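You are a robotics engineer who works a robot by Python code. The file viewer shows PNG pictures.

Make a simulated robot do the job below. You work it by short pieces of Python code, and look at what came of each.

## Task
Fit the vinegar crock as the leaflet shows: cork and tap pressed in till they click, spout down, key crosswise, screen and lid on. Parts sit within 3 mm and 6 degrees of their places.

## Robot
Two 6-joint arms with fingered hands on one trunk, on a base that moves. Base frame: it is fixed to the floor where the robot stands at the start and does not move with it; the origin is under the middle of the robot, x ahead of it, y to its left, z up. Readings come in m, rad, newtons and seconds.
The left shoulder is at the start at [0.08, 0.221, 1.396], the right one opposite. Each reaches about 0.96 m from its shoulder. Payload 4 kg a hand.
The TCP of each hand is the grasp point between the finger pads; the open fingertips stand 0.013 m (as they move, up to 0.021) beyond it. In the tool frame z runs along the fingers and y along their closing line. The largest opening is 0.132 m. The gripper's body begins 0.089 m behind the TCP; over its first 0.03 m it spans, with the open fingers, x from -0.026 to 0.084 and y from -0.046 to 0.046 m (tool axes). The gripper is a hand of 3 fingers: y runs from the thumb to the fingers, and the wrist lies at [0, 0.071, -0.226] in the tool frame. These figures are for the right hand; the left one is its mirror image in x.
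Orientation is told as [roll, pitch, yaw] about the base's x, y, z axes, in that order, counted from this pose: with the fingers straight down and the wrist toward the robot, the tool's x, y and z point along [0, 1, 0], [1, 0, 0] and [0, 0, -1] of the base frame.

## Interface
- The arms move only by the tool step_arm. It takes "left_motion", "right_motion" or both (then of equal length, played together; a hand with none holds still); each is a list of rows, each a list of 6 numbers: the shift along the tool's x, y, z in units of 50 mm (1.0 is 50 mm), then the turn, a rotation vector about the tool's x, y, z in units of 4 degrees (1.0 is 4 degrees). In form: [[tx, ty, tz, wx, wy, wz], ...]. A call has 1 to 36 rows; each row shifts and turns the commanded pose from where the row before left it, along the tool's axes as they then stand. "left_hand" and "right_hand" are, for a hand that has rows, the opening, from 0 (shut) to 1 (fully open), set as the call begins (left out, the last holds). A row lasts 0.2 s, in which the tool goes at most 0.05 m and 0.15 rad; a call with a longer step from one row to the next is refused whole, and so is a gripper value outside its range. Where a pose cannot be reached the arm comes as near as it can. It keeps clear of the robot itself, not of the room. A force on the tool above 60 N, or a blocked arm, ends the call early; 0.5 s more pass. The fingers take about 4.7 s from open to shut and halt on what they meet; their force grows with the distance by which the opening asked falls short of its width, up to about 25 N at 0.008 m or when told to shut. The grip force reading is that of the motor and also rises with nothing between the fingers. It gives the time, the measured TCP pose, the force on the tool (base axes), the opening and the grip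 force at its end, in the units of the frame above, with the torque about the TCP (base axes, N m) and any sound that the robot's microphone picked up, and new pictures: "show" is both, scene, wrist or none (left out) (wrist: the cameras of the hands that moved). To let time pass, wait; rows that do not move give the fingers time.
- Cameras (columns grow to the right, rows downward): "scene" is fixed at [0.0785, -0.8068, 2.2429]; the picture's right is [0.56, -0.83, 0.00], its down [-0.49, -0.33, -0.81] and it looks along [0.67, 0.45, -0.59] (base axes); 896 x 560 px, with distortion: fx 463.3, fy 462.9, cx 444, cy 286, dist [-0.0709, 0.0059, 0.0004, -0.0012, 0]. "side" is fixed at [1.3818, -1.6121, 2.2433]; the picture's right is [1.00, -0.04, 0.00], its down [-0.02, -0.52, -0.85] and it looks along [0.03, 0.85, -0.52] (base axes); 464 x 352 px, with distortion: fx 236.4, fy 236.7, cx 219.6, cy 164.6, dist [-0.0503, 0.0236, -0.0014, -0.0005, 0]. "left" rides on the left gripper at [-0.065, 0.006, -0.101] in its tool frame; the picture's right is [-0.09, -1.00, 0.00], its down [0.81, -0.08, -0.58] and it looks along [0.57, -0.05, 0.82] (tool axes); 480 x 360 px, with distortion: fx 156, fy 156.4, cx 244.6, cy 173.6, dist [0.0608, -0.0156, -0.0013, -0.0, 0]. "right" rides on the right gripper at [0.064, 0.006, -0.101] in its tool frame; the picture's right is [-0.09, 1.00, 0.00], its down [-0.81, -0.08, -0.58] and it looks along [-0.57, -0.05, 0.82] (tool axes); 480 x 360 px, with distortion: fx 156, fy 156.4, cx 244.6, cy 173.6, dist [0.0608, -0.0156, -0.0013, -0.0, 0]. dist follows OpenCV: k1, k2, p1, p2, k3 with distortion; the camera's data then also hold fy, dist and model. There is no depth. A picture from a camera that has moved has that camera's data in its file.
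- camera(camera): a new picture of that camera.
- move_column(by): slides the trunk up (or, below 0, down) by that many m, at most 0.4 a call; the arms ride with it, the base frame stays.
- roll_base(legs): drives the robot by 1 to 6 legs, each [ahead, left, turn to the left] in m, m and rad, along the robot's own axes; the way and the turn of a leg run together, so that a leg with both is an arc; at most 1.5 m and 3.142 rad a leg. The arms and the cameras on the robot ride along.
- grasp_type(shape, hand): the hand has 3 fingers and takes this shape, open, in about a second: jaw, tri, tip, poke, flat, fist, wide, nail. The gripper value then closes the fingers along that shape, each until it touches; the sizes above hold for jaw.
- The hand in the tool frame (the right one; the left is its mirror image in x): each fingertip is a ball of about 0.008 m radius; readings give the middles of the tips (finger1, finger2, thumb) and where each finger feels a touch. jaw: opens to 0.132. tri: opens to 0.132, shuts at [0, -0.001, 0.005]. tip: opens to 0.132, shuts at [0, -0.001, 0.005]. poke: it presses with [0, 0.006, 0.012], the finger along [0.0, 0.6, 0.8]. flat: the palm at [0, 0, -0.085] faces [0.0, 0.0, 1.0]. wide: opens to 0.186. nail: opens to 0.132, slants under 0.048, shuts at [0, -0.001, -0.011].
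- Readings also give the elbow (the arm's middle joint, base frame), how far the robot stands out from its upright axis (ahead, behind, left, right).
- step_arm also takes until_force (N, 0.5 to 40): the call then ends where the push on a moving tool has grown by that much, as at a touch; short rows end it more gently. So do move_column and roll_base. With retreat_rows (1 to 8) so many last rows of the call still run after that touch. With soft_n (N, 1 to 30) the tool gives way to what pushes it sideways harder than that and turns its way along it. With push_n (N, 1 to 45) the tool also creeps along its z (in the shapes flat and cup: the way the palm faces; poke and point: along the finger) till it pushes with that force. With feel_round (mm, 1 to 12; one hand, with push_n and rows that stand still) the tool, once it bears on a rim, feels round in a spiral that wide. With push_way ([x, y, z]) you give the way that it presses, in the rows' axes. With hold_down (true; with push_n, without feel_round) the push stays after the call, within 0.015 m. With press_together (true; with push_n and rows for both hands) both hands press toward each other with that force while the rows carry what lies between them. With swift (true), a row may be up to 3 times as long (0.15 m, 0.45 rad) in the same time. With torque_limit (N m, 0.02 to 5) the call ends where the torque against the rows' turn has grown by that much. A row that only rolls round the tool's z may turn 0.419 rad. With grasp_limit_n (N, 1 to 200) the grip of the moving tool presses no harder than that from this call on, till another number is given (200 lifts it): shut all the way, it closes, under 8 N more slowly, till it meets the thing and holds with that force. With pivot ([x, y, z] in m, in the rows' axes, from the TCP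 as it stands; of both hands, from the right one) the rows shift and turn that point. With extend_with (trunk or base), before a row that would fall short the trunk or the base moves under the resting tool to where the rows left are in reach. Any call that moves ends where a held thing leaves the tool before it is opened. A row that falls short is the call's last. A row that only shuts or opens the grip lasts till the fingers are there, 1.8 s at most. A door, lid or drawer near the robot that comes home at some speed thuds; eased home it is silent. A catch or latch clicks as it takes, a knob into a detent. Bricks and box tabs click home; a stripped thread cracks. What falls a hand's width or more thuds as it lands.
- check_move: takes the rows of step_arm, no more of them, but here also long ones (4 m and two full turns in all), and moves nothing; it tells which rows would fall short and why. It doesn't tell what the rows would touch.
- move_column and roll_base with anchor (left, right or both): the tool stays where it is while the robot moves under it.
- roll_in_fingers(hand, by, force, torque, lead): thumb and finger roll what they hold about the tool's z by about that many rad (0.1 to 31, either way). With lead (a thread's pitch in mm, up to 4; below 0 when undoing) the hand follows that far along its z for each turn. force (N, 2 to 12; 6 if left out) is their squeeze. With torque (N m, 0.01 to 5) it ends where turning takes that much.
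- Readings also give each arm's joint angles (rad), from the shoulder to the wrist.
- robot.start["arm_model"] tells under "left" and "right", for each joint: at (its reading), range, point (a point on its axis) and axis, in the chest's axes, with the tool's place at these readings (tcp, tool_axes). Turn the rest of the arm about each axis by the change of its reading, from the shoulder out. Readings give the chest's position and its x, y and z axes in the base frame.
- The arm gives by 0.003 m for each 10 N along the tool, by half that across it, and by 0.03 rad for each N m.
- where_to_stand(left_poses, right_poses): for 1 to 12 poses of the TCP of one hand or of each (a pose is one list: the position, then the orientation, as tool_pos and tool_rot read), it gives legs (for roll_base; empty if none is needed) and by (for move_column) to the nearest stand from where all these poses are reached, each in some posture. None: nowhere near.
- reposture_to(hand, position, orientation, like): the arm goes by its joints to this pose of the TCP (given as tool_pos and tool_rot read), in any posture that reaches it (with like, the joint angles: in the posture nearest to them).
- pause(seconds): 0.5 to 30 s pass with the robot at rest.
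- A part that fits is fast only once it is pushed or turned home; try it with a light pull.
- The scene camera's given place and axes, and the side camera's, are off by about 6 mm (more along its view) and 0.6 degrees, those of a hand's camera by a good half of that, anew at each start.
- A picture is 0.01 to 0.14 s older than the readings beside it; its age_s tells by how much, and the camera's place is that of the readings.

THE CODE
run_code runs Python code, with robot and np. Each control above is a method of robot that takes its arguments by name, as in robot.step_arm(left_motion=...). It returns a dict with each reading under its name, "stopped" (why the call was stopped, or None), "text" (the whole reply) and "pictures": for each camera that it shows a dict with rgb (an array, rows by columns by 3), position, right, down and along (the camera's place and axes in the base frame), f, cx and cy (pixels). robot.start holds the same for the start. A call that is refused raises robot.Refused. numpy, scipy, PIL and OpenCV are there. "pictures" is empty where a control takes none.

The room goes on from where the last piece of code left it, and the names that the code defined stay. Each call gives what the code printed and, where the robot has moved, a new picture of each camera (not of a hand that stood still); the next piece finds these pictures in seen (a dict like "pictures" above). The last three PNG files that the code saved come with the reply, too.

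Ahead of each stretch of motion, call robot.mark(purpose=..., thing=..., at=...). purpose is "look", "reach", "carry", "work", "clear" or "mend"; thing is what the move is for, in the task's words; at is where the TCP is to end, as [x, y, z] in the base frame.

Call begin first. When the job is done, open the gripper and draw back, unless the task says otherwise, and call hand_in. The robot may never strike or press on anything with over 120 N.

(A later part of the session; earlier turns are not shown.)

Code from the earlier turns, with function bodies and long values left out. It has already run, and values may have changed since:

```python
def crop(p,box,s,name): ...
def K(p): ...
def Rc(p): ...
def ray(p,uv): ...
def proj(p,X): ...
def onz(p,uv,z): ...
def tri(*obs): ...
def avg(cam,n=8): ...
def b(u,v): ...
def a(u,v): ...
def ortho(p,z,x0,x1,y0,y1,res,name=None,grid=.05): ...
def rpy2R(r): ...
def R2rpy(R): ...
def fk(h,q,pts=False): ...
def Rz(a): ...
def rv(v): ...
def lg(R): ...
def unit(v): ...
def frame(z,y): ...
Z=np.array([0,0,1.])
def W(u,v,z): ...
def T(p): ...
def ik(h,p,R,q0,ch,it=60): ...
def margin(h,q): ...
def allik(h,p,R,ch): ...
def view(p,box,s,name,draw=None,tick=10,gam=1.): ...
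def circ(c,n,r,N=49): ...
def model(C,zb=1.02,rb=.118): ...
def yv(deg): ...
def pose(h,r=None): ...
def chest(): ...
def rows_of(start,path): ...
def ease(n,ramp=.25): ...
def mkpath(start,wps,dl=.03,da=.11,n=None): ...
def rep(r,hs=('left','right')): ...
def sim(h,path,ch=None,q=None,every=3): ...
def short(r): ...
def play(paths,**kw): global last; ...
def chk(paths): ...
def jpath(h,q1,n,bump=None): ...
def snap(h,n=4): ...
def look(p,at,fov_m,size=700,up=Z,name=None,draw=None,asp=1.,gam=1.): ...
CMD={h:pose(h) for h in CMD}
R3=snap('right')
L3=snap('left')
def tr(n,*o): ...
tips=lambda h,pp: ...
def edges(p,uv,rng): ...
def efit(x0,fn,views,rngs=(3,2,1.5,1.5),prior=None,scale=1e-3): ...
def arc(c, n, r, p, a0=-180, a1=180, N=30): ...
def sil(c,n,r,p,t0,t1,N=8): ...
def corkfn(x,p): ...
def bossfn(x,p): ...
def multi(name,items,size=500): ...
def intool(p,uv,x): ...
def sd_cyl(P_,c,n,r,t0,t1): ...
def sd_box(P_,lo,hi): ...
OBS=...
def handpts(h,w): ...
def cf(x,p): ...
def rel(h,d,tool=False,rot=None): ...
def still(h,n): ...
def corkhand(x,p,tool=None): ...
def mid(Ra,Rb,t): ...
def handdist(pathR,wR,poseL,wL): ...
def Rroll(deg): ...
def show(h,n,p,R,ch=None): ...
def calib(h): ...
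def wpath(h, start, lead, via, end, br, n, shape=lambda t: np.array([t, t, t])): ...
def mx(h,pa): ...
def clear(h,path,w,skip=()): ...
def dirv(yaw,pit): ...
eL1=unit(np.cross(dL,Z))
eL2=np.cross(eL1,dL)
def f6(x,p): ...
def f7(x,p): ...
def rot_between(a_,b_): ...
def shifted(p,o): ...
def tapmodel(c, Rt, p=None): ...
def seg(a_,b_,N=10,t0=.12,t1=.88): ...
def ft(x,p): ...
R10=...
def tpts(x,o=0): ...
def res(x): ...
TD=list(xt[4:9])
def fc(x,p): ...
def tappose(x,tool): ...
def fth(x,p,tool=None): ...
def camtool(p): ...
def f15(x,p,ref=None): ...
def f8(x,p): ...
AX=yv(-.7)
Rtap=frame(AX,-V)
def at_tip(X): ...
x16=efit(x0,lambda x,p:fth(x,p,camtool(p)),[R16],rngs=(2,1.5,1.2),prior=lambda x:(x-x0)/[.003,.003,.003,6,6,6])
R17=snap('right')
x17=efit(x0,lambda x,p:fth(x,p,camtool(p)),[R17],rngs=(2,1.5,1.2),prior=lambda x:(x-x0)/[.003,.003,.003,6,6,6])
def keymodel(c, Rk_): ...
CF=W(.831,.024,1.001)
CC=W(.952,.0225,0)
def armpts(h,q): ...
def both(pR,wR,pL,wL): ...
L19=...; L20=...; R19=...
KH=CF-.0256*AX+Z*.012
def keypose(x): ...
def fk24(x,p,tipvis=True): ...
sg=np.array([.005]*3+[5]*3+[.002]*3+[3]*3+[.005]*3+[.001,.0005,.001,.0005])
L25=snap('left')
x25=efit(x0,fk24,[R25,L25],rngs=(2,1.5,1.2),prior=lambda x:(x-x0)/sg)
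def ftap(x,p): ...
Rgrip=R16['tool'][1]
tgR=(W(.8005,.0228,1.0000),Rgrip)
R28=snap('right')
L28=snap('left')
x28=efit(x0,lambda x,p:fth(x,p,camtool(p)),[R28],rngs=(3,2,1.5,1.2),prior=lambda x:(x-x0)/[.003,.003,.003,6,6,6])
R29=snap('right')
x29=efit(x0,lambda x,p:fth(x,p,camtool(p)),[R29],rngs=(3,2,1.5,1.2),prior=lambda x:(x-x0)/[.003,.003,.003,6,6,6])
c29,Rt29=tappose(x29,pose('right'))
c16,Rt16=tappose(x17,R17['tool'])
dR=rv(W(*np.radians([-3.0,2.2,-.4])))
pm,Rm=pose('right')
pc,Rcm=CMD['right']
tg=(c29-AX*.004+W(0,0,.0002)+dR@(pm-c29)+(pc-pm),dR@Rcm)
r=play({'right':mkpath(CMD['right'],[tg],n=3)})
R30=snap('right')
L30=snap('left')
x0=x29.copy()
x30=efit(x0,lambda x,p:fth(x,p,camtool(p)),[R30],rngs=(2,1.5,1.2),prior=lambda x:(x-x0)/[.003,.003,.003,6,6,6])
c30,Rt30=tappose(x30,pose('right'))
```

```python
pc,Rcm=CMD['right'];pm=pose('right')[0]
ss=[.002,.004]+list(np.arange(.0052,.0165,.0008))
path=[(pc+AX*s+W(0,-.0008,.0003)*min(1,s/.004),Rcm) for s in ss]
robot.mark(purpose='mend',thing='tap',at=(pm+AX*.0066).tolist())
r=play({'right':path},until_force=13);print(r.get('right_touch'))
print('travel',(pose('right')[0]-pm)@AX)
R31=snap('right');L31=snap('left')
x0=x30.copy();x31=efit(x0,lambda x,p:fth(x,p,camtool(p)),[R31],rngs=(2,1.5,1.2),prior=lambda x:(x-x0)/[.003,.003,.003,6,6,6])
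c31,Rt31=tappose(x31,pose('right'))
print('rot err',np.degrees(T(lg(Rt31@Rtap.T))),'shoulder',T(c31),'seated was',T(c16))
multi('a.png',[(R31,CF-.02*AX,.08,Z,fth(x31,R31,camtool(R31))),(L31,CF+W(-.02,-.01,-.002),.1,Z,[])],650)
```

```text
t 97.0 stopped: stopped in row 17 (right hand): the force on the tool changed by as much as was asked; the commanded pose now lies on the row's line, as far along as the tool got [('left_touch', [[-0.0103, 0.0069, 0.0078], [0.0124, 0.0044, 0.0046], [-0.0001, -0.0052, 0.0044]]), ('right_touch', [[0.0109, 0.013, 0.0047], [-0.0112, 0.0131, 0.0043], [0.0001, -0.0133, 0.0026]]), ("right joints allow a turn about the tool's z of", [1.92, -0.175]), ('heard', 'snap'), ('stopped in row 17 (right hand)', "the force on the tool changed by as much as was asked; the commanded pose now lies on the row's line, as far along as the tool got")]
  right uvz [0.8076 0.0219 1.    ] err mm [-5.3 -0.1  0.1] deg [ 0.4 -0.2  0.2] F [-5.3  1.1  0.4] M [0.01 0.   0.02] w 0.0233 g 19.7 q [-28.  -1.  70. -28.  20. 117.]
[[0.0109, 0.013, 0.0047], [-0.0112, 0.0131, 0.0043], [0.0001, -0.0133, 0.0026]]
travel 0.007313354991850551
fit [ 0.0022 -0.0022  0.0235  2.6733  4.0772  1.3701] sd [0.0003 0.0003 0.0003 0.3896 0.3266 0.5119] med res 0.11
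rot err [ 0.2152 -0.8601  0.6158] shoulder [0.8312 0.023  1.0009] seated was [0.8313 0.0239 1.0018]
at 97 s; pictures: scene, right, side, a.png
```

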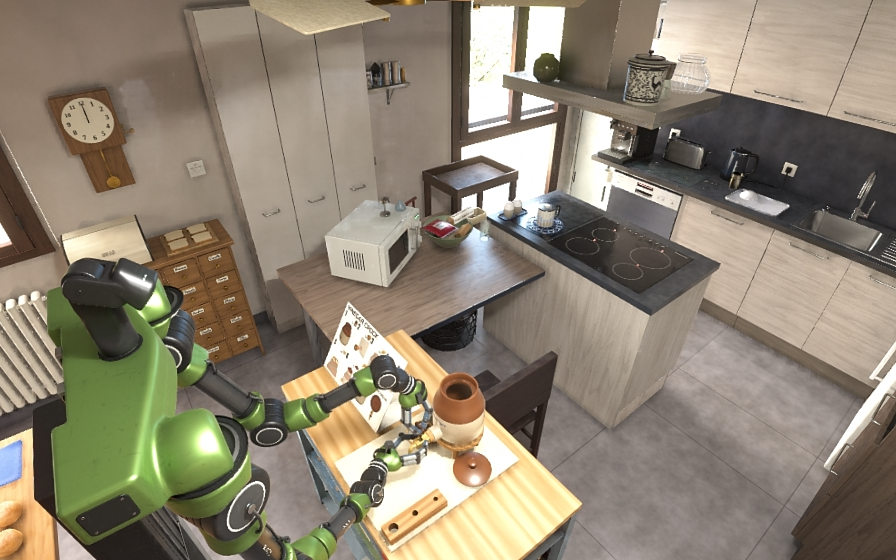

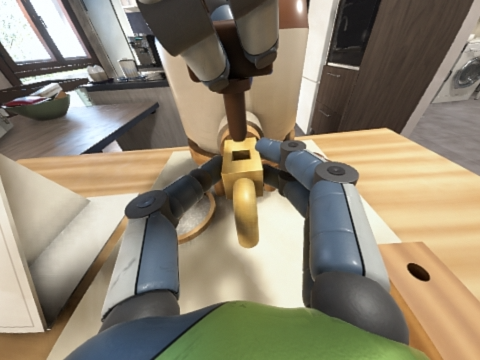

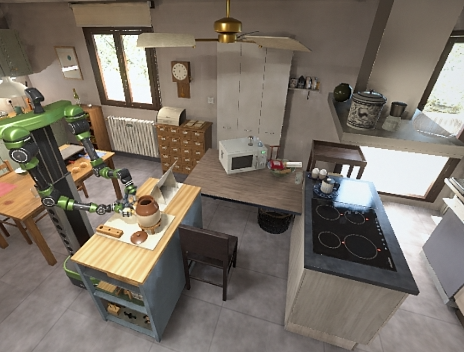

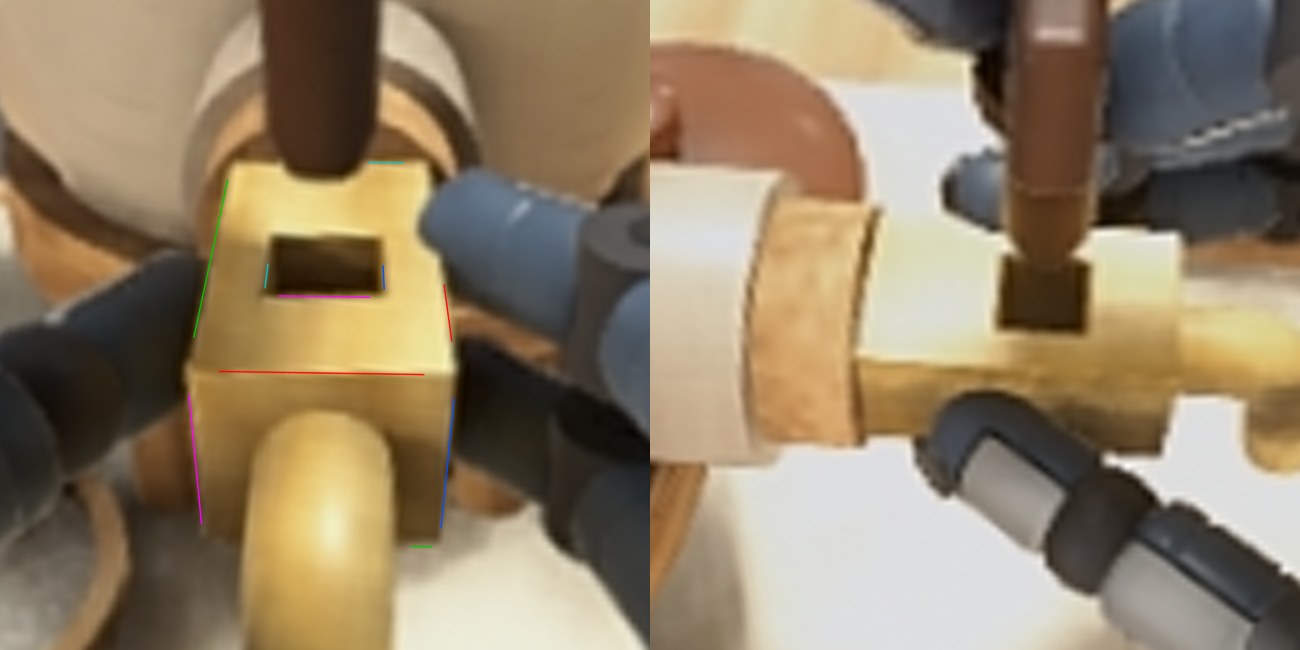

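```python
pc,Rcm=CMD['right'];pm=pose('right')[0]
path=[(pc-AX*s-Z*.15*s,Rcm) for s in np.linspace(.0009,.0046,5)];path+=[path[-1]]*2
robot.mark(purpose='work',thing='tap',at=(pm-AX*.001).tolist())
r=play({'right':path},until_force=11);print('travel',(pose('right')[0]-pm)@AX)
if T(r['right_ft_force'])[0]>1.8 and 'heard' not in r:
    backR=(W(.725,.023,.998),Rcm)
    robot.mark(purpose='clear',thing='tap',at=backR[0].tolist())
    r=play({'right':still('right',1)},right_hand=.048/.132)
    r=play({'right':mkpath(CMD['right'],[backR],n=6)})
R32=snap('right');L32=snap('left')
x0=x25.copy();x0[:3]+=T(pose('left')[0]-L25['tool'][0])
x32=efit(x0,fk24,[R32,L32],rngs=(3,2,1.5,1.2),prior=lambda x:(x-x0)/sg)
multi('a.png',[(p,KH+.025*Z,.1,Z,fk24(x32,p)) for p in(R32,L32)],700)
ck,Rk_=keypose(x32);Rt24=rv(W(*np.radians(x32[9:12])))@Rtap;hole=W(*x32[6:9])+Rt24@[TD[0],0,-TD[3]]
print('tip-hole',T(ck+.052*Rk_[:,2]-hole),'top-hole',T(ck-hole))
```

```text
t 98.6 stopped: None [('left_mean force', [-0.29, -0.19, -0.85]), ('left_touch', [[-0.0102, 0.0059, 0.0081], [0.0115, 0.0035, 0.005], [0.0004, -0.0046, 0.0042]]), ('right_mean force', [3.39, -4.44, -1.11]), ('right_touch', [[0.012, 0.0144, 0.0047], [-0.0113, 0.0129, 0.0056], [-0.0004, -0.0123, 0.0027]]), ("right joints allow a turn about the tool's z of", [2.094, -0.175])]
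  right uvz [0.8065 0.0238 1.0018] err mm [3.5 1.8 2.5] deg [ 0.2  0.1 -0.2] F [ 5.  -2.9 -0.3] M [ 0.01  0.03 -0.03] w 0.0233 g 19.9 q [-29.  -1.  70. -26.  20. 116.]
travel -0.0010844882606133475
t 101.5 stopped: None [('left_mean force', [0.0, 0.2, -0.04]), ('left_touch', [[-0.0112, 0.0066, 0.006], [0.0119, 0.005, 0.0054], [0.0003, -0.0037, 0.0052]]), ('right_mean force', [-0.3, -0.56, -0.47]), ("right joints allow a turn about the tool's z of", [2.094, -0.175])]
  right uvz [0.8073 0.0234 1.0008] err mm [4.3 1.4 1.5] deg [ 0.1 -0.1 -0.1] F [ 0.1  0.6 -0.1] M [-0.02 -0.03  0.01] w 0.0485 g 0.0 q [-29.  -1.  70. -27.  20. 116.]
t 103.2 stopped: None [('left_touch', [[-0.0106, 0.005, 0.0063], [0.0124, 0.0053, 0.0043], [-0.0001, -0.0035, 0.0049]]), ("right joints allow a turn about the tool's z of", [2.269, -0.175])]
  right uvz [0.7272 0.023  0.9991] err mm [2.2 0.  1.1] deg [-0.1  0.1 -0.1] F [-0.7 -0.4  0.6] M [ 0.01 -0.01 -0.03] w 0.0485 g 0.0 q [-37. -11.  80.  -3.  19.  94.]
fit [ 0.8041  0.0257  1.0763 -0.9459 -0.3167 -0.2939  0.8301  0.0245  1.0016
 -0.7919 -0.2444  0.0767 -0.0033 -0.0089 -0.0032  0.0214  0.0046  0.0196
  0.0057] sd [0.0007 0.0004 0.0002 0.6077 0.3036 0.3637 0.0007 0.0003 0.0003 0.4527
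 0.3611 0.363  0.0007 0.0008 0.0015 0.0003 0.0001 0.0004 0.0001] med res 0.19
tip-hole [-0.     -0.0001  0.0109] top-hole [-0.0003  0.0008  0.0629]
at 103 s; pictures: scene, right, side, a.png
```

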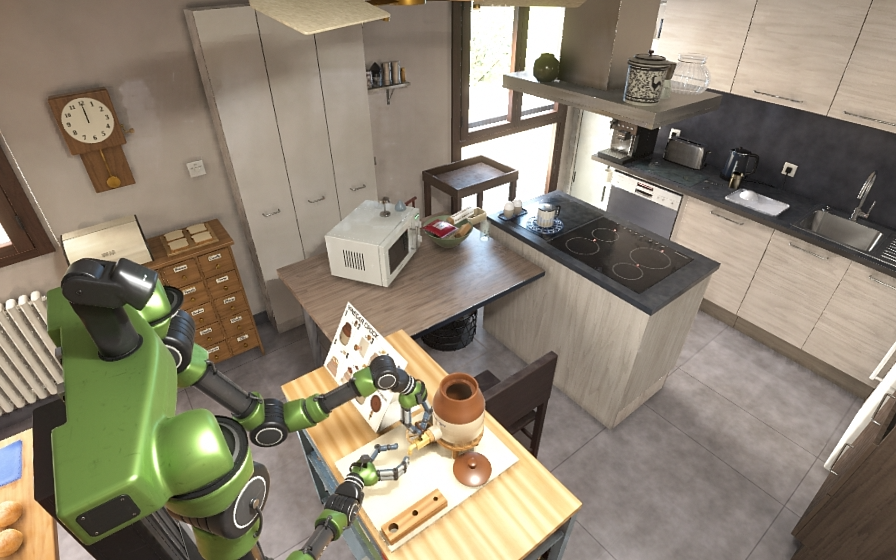

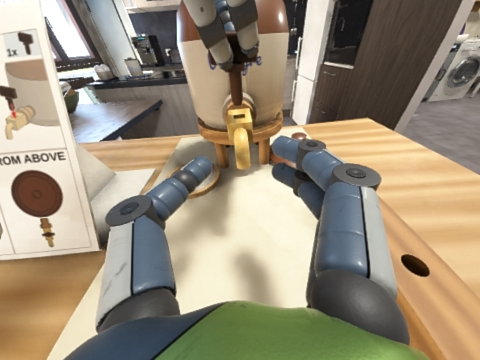

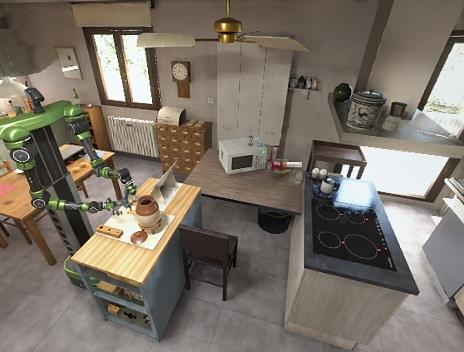

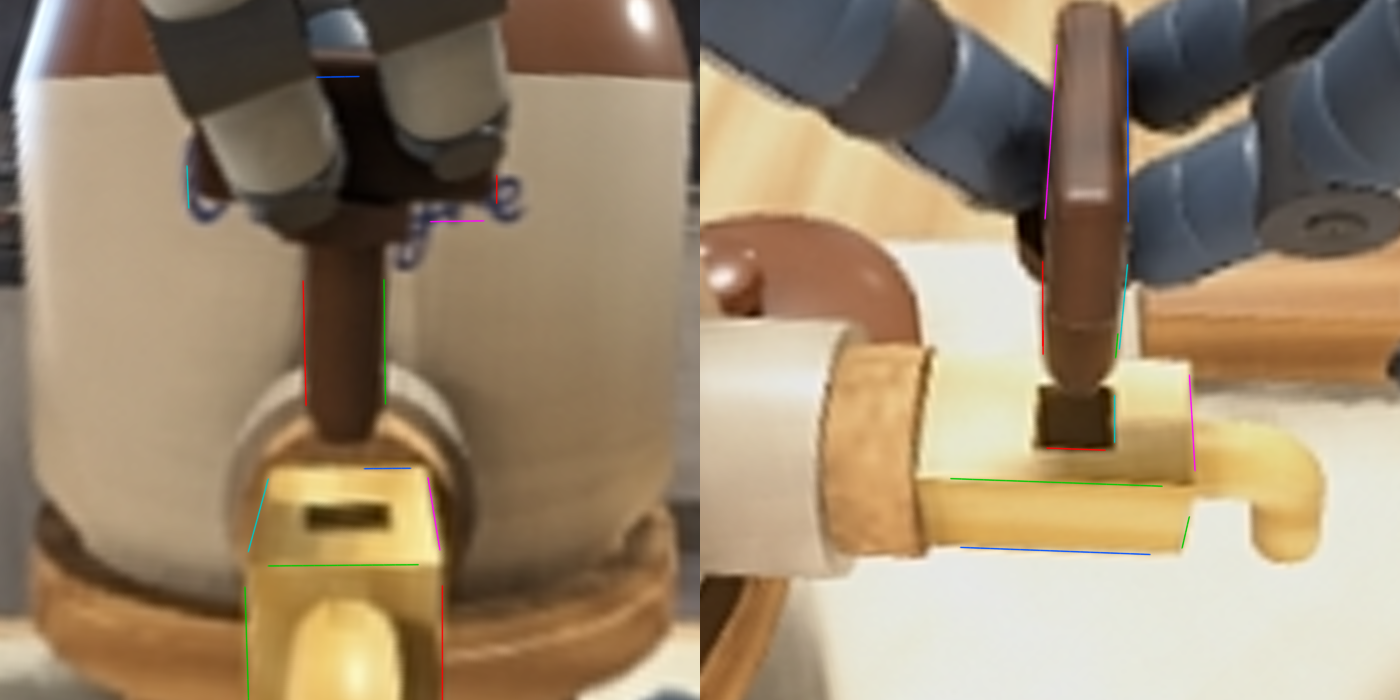

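```python
pm,Rm=pose('left');pc,Rcm=CMD['left']
path=[(pc+W(0,-.0002,-s),Rcm) for s in np.arange(.003,.0211,.003)]
robot.mark(purpose='carry',thing='key',at=(pm-Z*.038).tolist())
r=play({'left':path},until_force=2);print('moved',T(pose('left')[0]-pm),r.get('left_touch'))
R33=snap('right');L33=snap('left')
multi('a.png',[(p,KH+.01*Z,.07,Z,[]) for p in(R33,L33)],700)
```

```text
t 105.2 stopped: None [('left_touch', [[-0.0105, 0.0048, 0.0062], [0.0119, 0.0052, 0.0053], [-0.0001, -0.0038, 0.0051]]), ("left joints allow a turn about the tool's z of", [0.175, -1.571])]
  left uvz [0.8036 0.0224 1.0535] err mm [-1.7  2.   0.6] deg [-0.  -0.1 -0.1] F [-0.6  0.3  0.7] M [0.03 0.01 0.02] w 0.003 g 12.5 q [ -18.   17.   91.    3.  -67. -156.]
moved [-0.0009  0.0011 -0.0193] [[-0.0105, 0.0048, 0.0062], [0.0119, 0.0052, 0.0053], [-0.0001, -0.0038, 0.0051]]
at 105 s; pictures: scene, left, side, a.png
```

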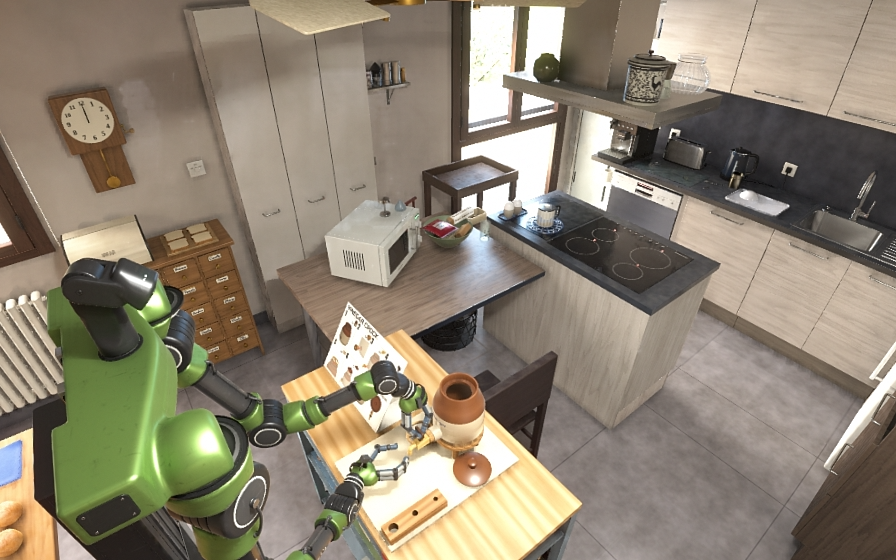

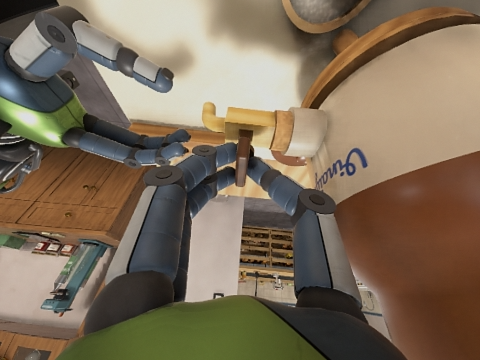

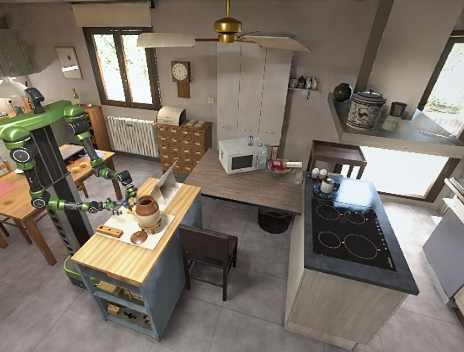

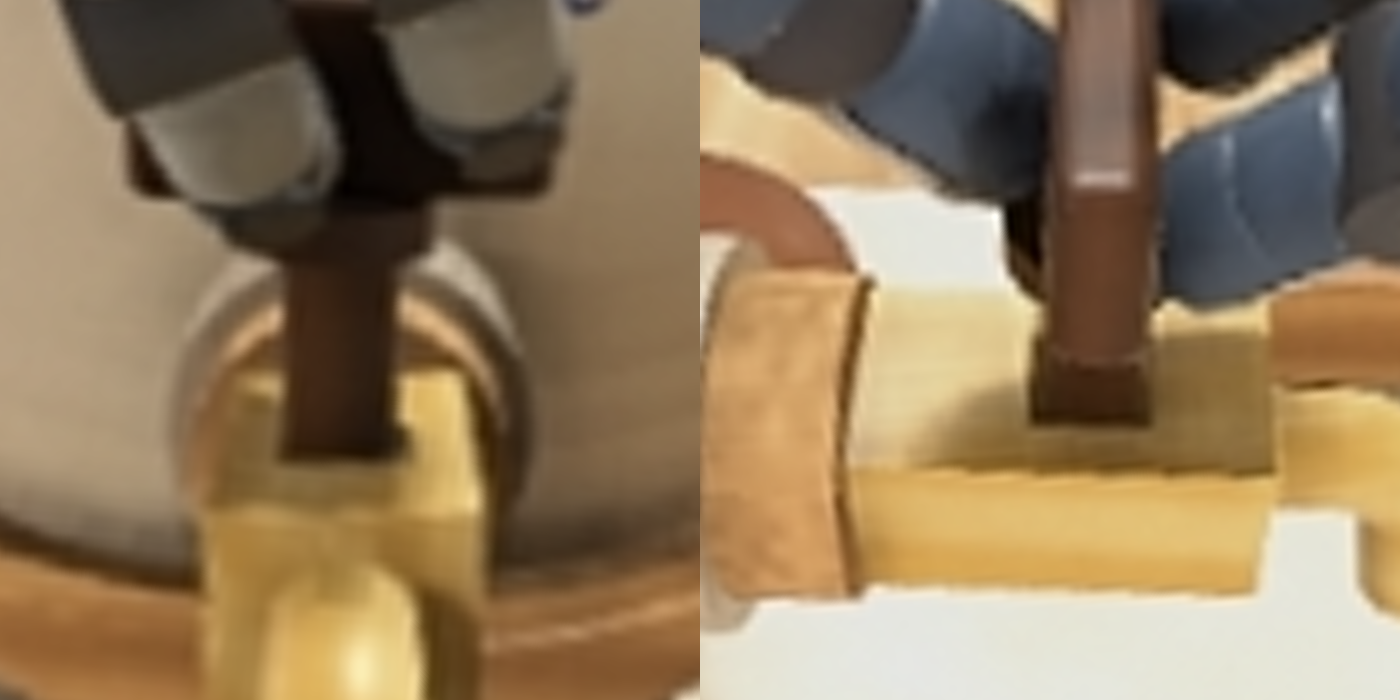

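```python
pm,Rm=pose('left');pc,Rcm=CMD['left']
path=[(pc+W(.0003,0,-s),Rcm) for s in(.003,.006,.009,.012,.0145,.0163,.0175)]
r=play({'left':path},until_force=2);print('moved',T(pose('left')[0]-pm),r.get('left_touch'))
R34=snap('right');L34=snap('left')
multi('a.png',[(p,KH+.01*Z,.07,Z,[]) for p in(R34,L34)],700)
```

```text
t 107.0 stopped: None [('left_touch', [[-0.0113, 0.0044, 0.0059], [0.0121, 0.005, 0.005], [0.0012, -0.0045, 0.0048]]), ("left joints allow a turn about the tool's z of", [0.175, -1.745])]
  left uvz [0.8044 0.0222 1.0354] err mm [-1.2  1.8  0. ] deg [-0.1 -0.2  0. ] F [ 0.9 -0.3  0. ] M [ 0.03  0.03 -0.02] w 0.0031 g 12.0 q [ -18.   16.   89.    3.  -64. -156.]
moved [ 0.0008 -0.0002 -0.0181] [[-0.0113, 0.0044, 0.0059], [0.0121, 0.005, 0.005], [0.0012, -0.0045, 0.0048]]
at 107 s; pictures: scene, left, side, a.png
```

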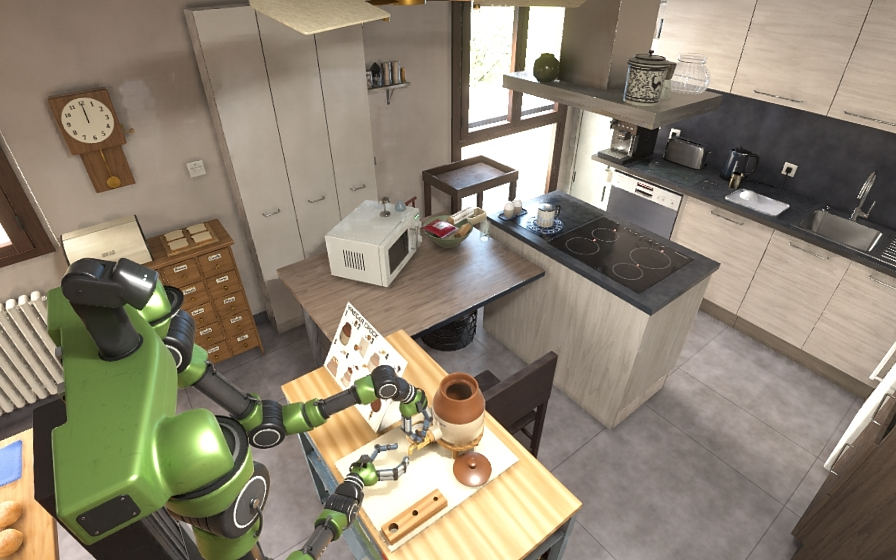

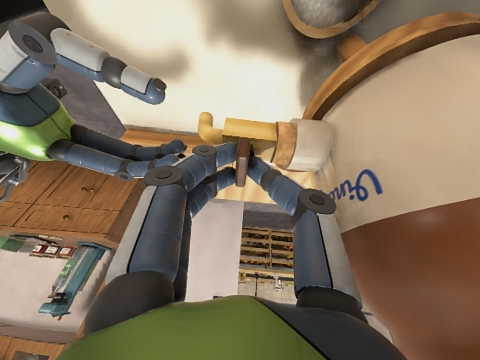

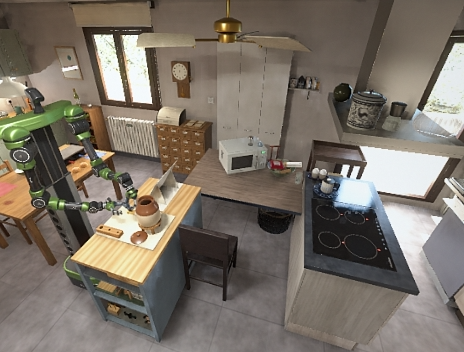

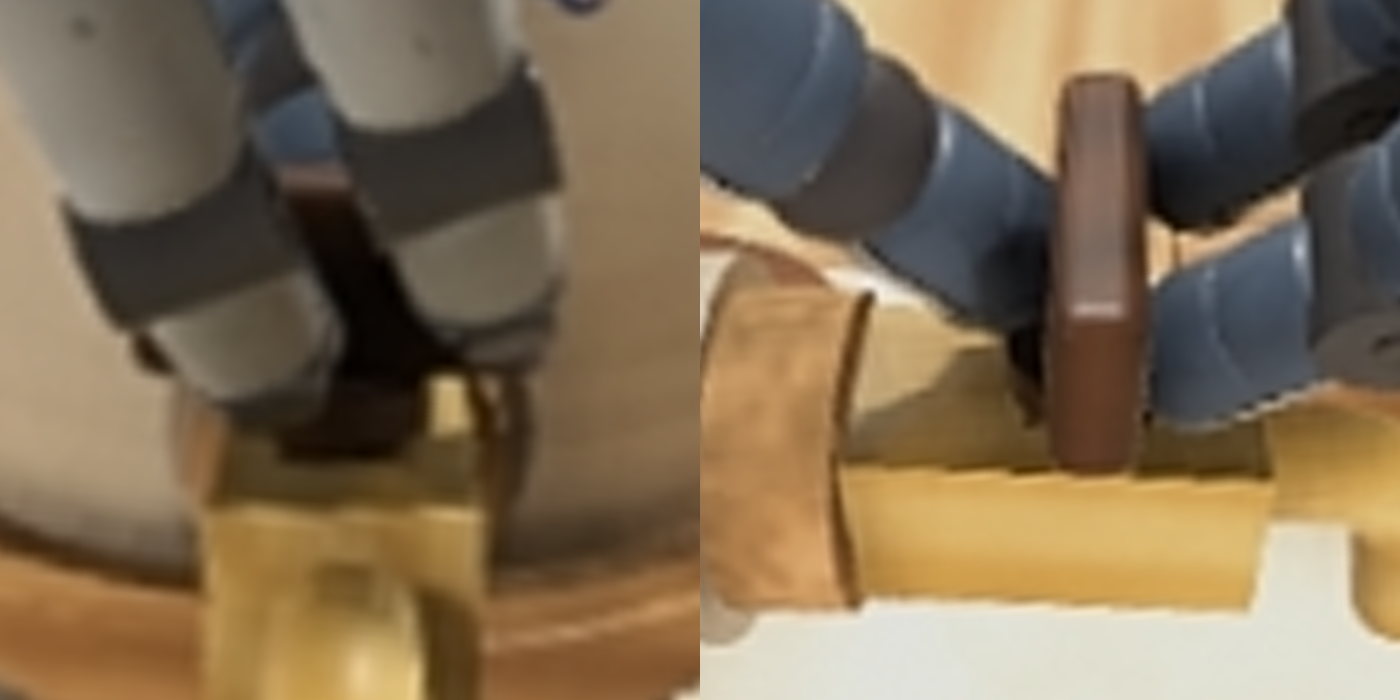

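```python
r=play({'left':[rel('left',-Z*.0005),rel('left',-Z*.001)]})
robot.mark(purpose='clear',thing='key',at=(pose('left')[0]+Z*.028).tolist())
r=play({'left':still('left',1)},left_hand=.022/.132);print(r.get('left_touch'),r['left_fingertips'])
if not r.get('left_touch') and r['left_gripper_width']>.017:
    r=play({'left':mkpath(CMD['left'],[rel('left',W(0,.006,.028))],n=4)})
R35=snap('right');L35=snap('left')
multi('a.png',[(p,KH+.005*Z,.09,Z,[]) for p in(R35,L35)],700)
SC=W(.868,.117,.882)
def scm(c): return [circ(c+Z*.008,Z,.049),circ(c+Z*.024,Z,.007)]
multi('b.png',[(p,SC+.01*Z,.13,Z,scm(SC)) for p in(L20,L3,R10)],480)
```

```text
t 107.4 stopped: None [('left_touch', [[-0.0108, 0.0053, 0.006], [0.0124, 0.005, 0.0048], [-0.0003, -0.0042, 0.0053]]), ("left joints allow a turn about the tool's z of", [0.175, -1.745])]
  left uvz [0.8044 0.0223 1.0352] err mm [-1.2  1.9  0.8] deg [-0.1 -0.2  0. ] F [1.7 0.3 1.3] M [-0.01 -0.01  0.  ] w 0.0031 g 12.6 q [ -18.   16.   89.    3.  -64. -156.]
t 108.6 stopped: None [('left_mean force', [0.74, -0.14, 0.09]), ('right_mean force', [0.02, -0.18, 0.06]), ("left joints allow a turn about the tool's z of", [0.175, -1.745])]
  left uvz [0.804  0.0223 1.035 ] err mm [-1.6  1.8  0.6] deg [-0.1 -0.2  0. ] F [ 0.   0.  -0.1] M [ 0.    0.   -0.02] w 0.0226 g 0.0 q [ -18.   16.   89.    3.  -64. -156.]
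None [[-0.0116, 0.0188, 0.0051], [0.0122, 0.0188, 0.0058], [0.0, -0.02, 0.0041]]
t 109.9 stopped: None [("left joints allow a turn about the tool's z of", [0.175, -1.571])]
  left uvz [0.8032 0.0284 1.0616] err mm [-2.3  1.9 -0.8] deg [-0.1 -0.2  0. ] F [-0.7  0.1  0.2] M [ 0.02 -0.02 -0.03] w 0.0226 g 0.0 q [ -17.   17.   93.    4.  -68. -156.]
at 110 s; pictures: scene, left, side, a.png, b.png
```

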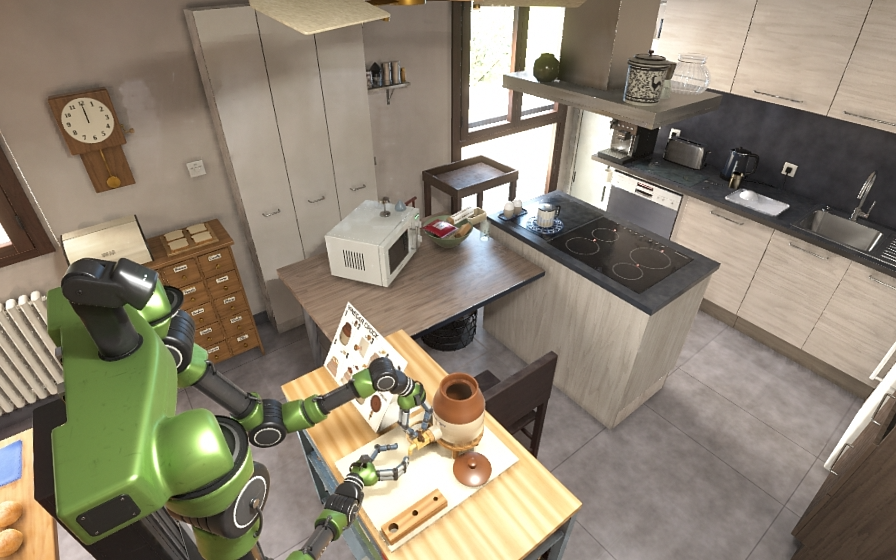

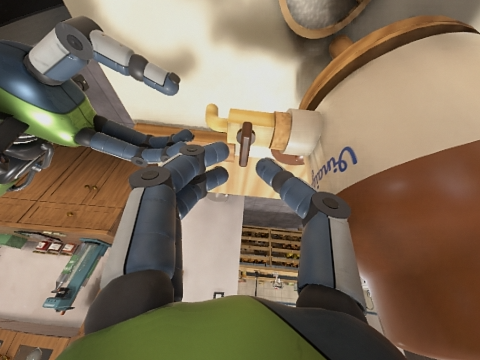

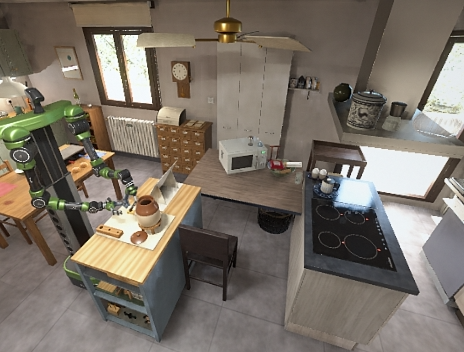

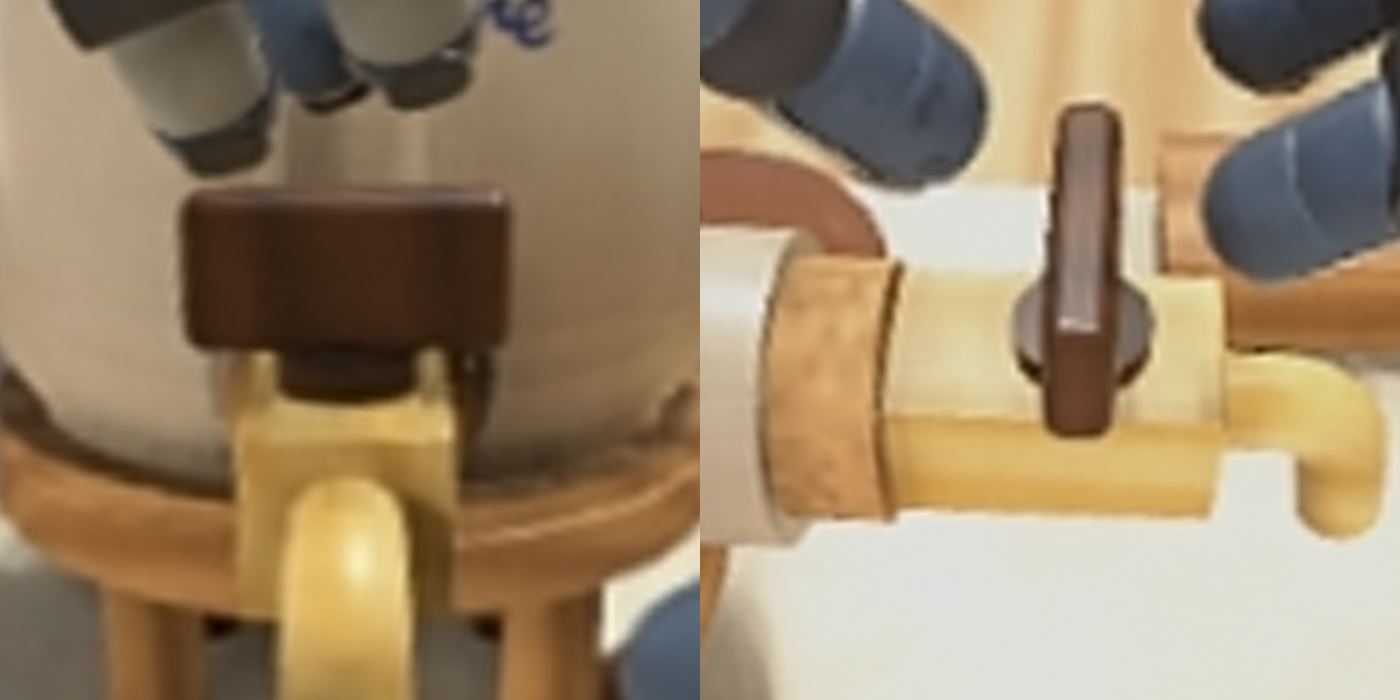

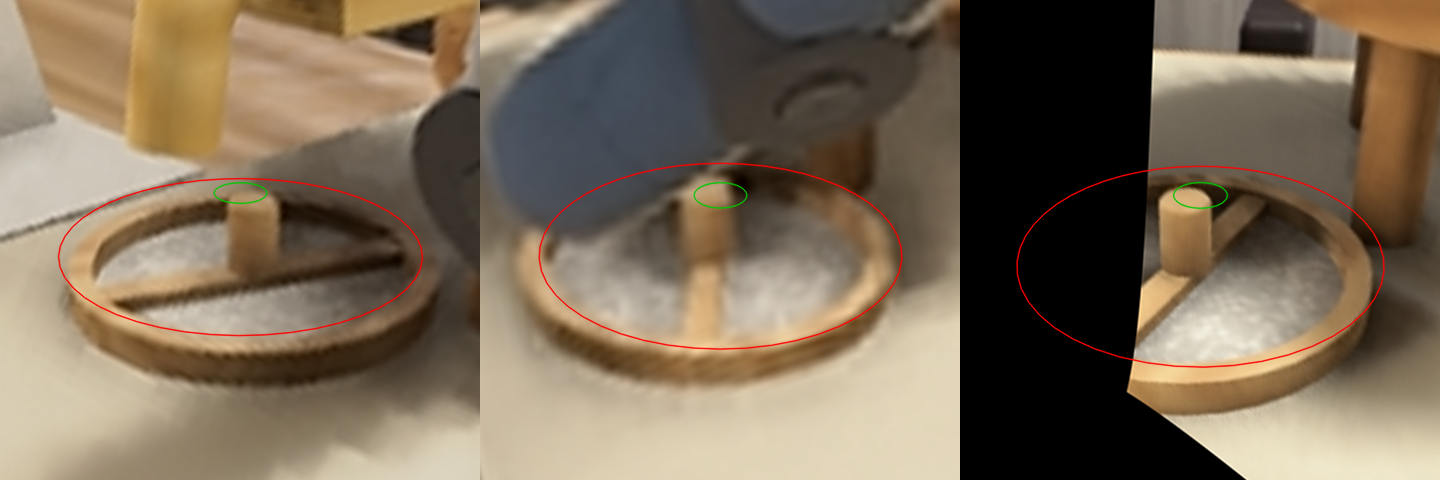

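```python
def fs(x,p):
    c=W(*x[:3]);R_,rk,hk,ang=x[3:7];d=yv(ang);e=np.cross(Z,d);s=np.sign((p['position']-c)@e)
    if p is L20: return [arc(c-.008*Z,Z,R_,p,-85,85)]+sil(c,Z,rk,p,.003,.013)+[arc(c+hk*Z,Z,rk,p,120,240,6),seg(c-.04*d-s*.005*e,c-.012*d-s*.005*e),seg(c+.04*d-s*.005*e,c+.015*d-s*.005*e)]
    if p is R10: return [arc(c-.008*Z,Z,R_,p,-10,85)]+sil(c,Z,rk,p,.003,.013)+[arc(c+hk*Z,Z,rk,p,120,240,6),seg(c-.025*d-s*.005*e,c-.008*d-s*.005*e),seg(c+.042*d-s*.005*e,c+.028*d-s*.005*e)]
    return [arc(c-.008*Z,Z,R_,p,-85,85)]+sil(c,Z,rk,p,.003,.013)+[seg(c-.04*d+k*.005*e,c-.012*d+k*.005*e) for k in(1,-1)]
xs=efit([.872,.119,.888,.05,.007,.018,-18],fs,[L20,R10,L3])
multi('a.png',[(p,SC+.01*Z,.13,Z,fs(xs,p)) for p in(L20,L3,R10)],480)
LD=W(.925,-.097,.88)
def lidm(c): return [circ(c+Z*.014,Z,.062),circ(c+Z*.05,Z,.013),circ(c+Z*.04,Z,.013),circ(c+Z*.032,Z,.009)]
multi('b.png',[(p,LD+.025*Z,.15,Z,lidm(LD)+[circ(CC+.972*Z,Z,.092)]) for p in(L20,shifted(L19,.003*eL1+.005*eL2),R3)],480)
tr('leaflet br',(L3,(235,93)),(R19,(120,229)));tr('leaflet tr',(L3,(227.5,240)),(R19,(79,23)))
multi('c.png',[(R19,CC+.95*Z,.24,Z,[circ(CC+.972*Z,Z,.092),circ(CC+.95*Z,Z,.092)]),(L3,W(.78,.56,.96),.1,Z,[])],600)
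```

```text
fit [  0.874    0.1185   0.889    0.0487   0.007    0.0121 -19.8411] sd [0.0002 0.0001 0.0002 0.0002 0.0001 0.0003 0.5022] med res 0.24
leaflet br [0.7372 0.2266 0.8816] [1.1 1.1]
leaflet tr [0.896  0.2288 1.1246] [0.9 0.9]
at 110 s; pictures: a.png, b.png, c.png
```

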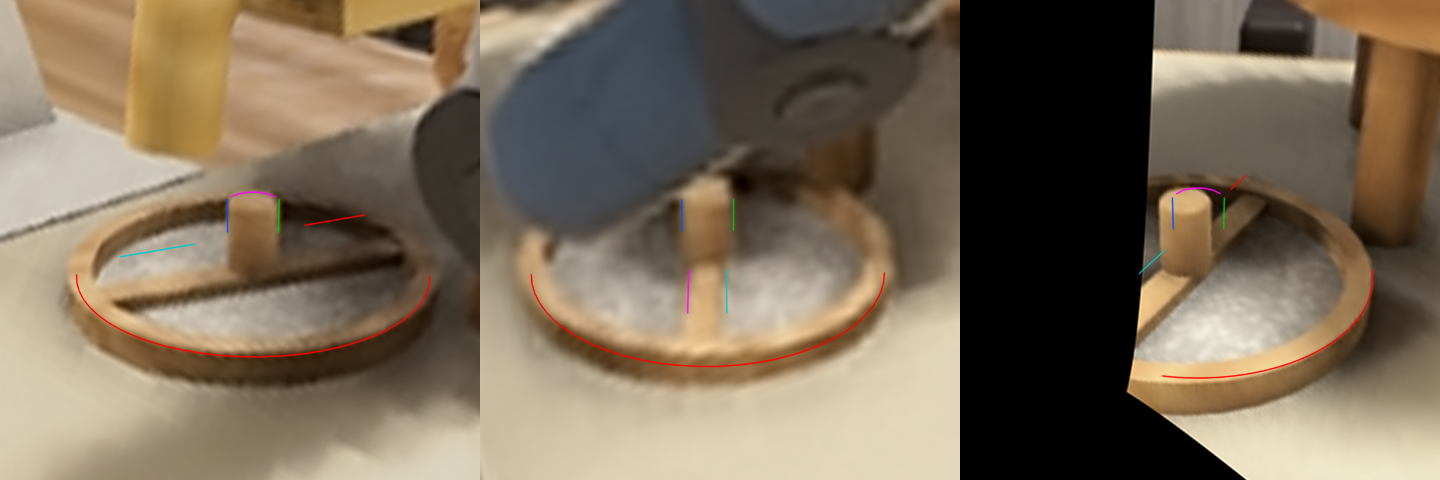

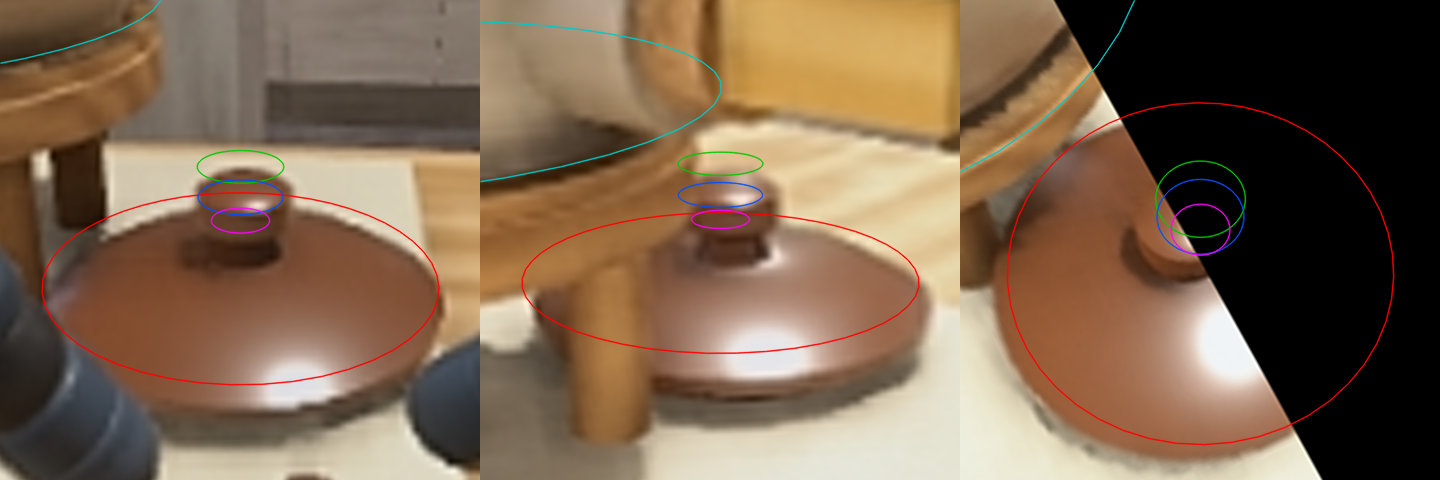

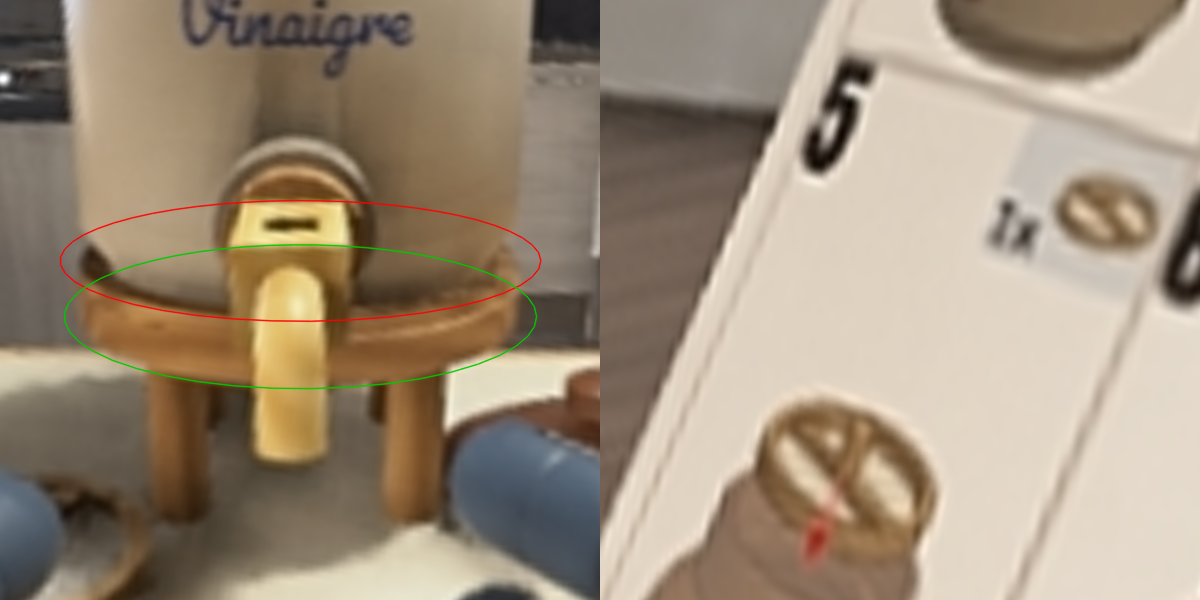

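```python
qs=[look(p,SC+.01*Z,.13,480) for p in(L20,L3,R10)]
SK=tr('screen knob',(qs[0],(253,199)),(qs[1],(227,190)),(qs[2],(225,198)))
for q_,a_,b_ in((qs[0],(113,297),(398,245)),(qs[1],(222,335),(226,268)),(qs[2],(182,315),(296,200))):
    d=T(onz(q_,b_,SK[2]-.018)-onz(q_,a_,SK[2]-.018));print('bar',np.degrees(np.arctan2(d[1],d[0])))
ql=[look(p,LD+.025*Z,.15,480) for p in(L20,shifted(L19,.003*eL1+.005*eL2))]
LK=tr('lid knob',(ql[0],(245,184)),(ql[1],(255,186)))
OBS['stand']=lambda P_:sd_cyl(P_,CC,Z,.086,.945,.972)
OBS['legs']=lambda P_:sd_cyl(P_,CC,Z,.072,.87,.95)
OBS['table']=lambda P_:sd_box(P_,(.56,-.42,0),(1.12,.62,.878))
OBS['leaflet']=lambda P_:np.maximum(sd_box(P_,(.735,.224,.88),(.95,.66,1.13)),-((T(P_)[:,0]-.735)*.837-(P_[:,2]-.881)*.547))
OBS['key']=lambda P_:sd_box(P_,(.80,.002,1.01),(.81,.046,1.038))
rad=unit((SK-CC)*[1,1,0]);print('radial',np.degrees(np.arctan2(*T(rad)[[1,0]])))
for yaw,tl in((-140,0),(-125,0),(-125,8),(-118,8),(-118,12),(-110,14)):
    R_=frame(-Z,yv(yaw))@rv([0,np.radians(tl),0]);g=SK-Z*.008-R_[:,2]*.005
    print(yaw,tl,end=' ');clear('left',[(g+Z*dz+rad*dz*.3,R_) for dz in(0,.02,.04)],.03)
    show('left','pick',g,R_);show('left','put',CC+Z*1.16,Rz(np.radians(-70))@R_)
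```

```text
screen knob [0.8741 0.1197 0.9025] [1.3 2.3 2.5]
bar -19.82935504986695
bar -21.36383248779246
bar -19.649550960411382
lid knob [ 0.921  -0.0987  0.9243] [1.4 1.4]
radial 128.71410421609497
-140 0 clear left {'crock': (4, 0, 59), 'stand': (17, 0, 13), 'boss': (27, 0, 55), 'table': (9, 0, 0), 'key': (37, 0, 60), 'leaflet': (28, 2, 57), 'cork': (33, 0, 55), 'tap': (40, 1, 11), 'legs': (33, 0, 11)}
left pick [([-18, 36, 35, -41, -56, -103], 33), ([-18, 36, 35, 139, 56, 77], 25)]
left put [([-17, 47, 61, 9, -68, 167], 4), ([-17, 47, 61, -171, 68, -13], -7)]
-125 0 clear left {'crock': (-7, 0, 61), 'stand': (7, 0, 11), 'boss': (24, 0, 55), 'table': (9, 0, 0), 'key': (37, 0, 60), 'leaflet': (43, 2, 57), 'cork': (33, 2, 9), 'tap': (39, 2, 9), 'legs': (21, 0, 9)}
left pick [([-18, 44, 19, -45, -60, -84], 17), ([-18, 44, 19, 135, 60, 96], 17)]
left put [([-19, 46, 61, -3, -68, -176], -3), ([-19, 46, 61, 177, 68, 4], -13)]
-125 8 clear left {'crock': (21, 0, 11), 'stand': (15, 0, 8), 'boss': (32, 2, 9), 'table': (7, 0, 15), 'key': (37, 0, 60), 'leaflet': (34, 2, 57), 'cork': (36, 2, 9), 'tap': (41, 1, 9), 'legs': (28, 0, 4)}
left pick [([-17, 32, 42, -42, -61, -87], 40), ([-17, 32, 42, 138, 61, 93], 25)]
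left put [([-16, 46, 62, 6, -67, -176], -4), ([-16, 46, 62, -174, 67, 4], -10)]
-118 8 clear left {'crock': (16, 0, 61), 'stand': (10, 0, 9), 'boss': (29, 2, 9), 'table': (7, 0, 15), 'key': (34, 0, 60), 'leaflet': (37, 2, 46), 'cork': (34, 2, 9), 'tap': (40, 2, 9), 'legs': (24, 0, 7)}
left pick [([-18, 34, 38, -43, -65, -80], 36), ([-18, 34, 38, 137, 65, 100], 27)]
left put [([-17, 45, 63, 0, -67, -168], 4), ([-17, 45, 63, -180, 67, 12], -15)]
-118 12 clear left {'crock': (20, 0, 9), 'stand': (13, 0, 8), 'boss': (31, 2, 9), 'table': (6, 0, 15), 'key': (34, 0, 60), 'leaflet': (33, 2, 46), 'cork': (36, 2, 9), 'tap': (41, 1, 9), 'legs': (26, 0, 3)}
left pick [([-18, 30, 45, -43, -63, -79], 42), ([-18, 30, 45, 137, 63, 101], 26)]
left put [([-15, 45, 63, 4, -67, -168], 3), ([-15, 45, 63, -176, 67, 12], -11)]
-110 14 clear left {'crock': (16, 0, 9), 'stand': (9, 0, 8), 'boss': (30, 2, 9), 'table': (6, 0, 15), 'key': (29, 0, 60), 'leaflet': (34, 2, 46), 'cork': (34, 2, 9), 'tap': (41, 2, 9), 'legs': (22, 0, 4)}
left pick [([-18, 31, 44, -44, -67, -71], 41), ([-18, 31, 44, 136, 67, 109], 27)]
left put [([-16, 43, 65, 0, -67, -159], 13), ([-16, 43, 65, -180, 67, 21], -15)]
at 110 s; pictures: none, as the robot has not moved
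```

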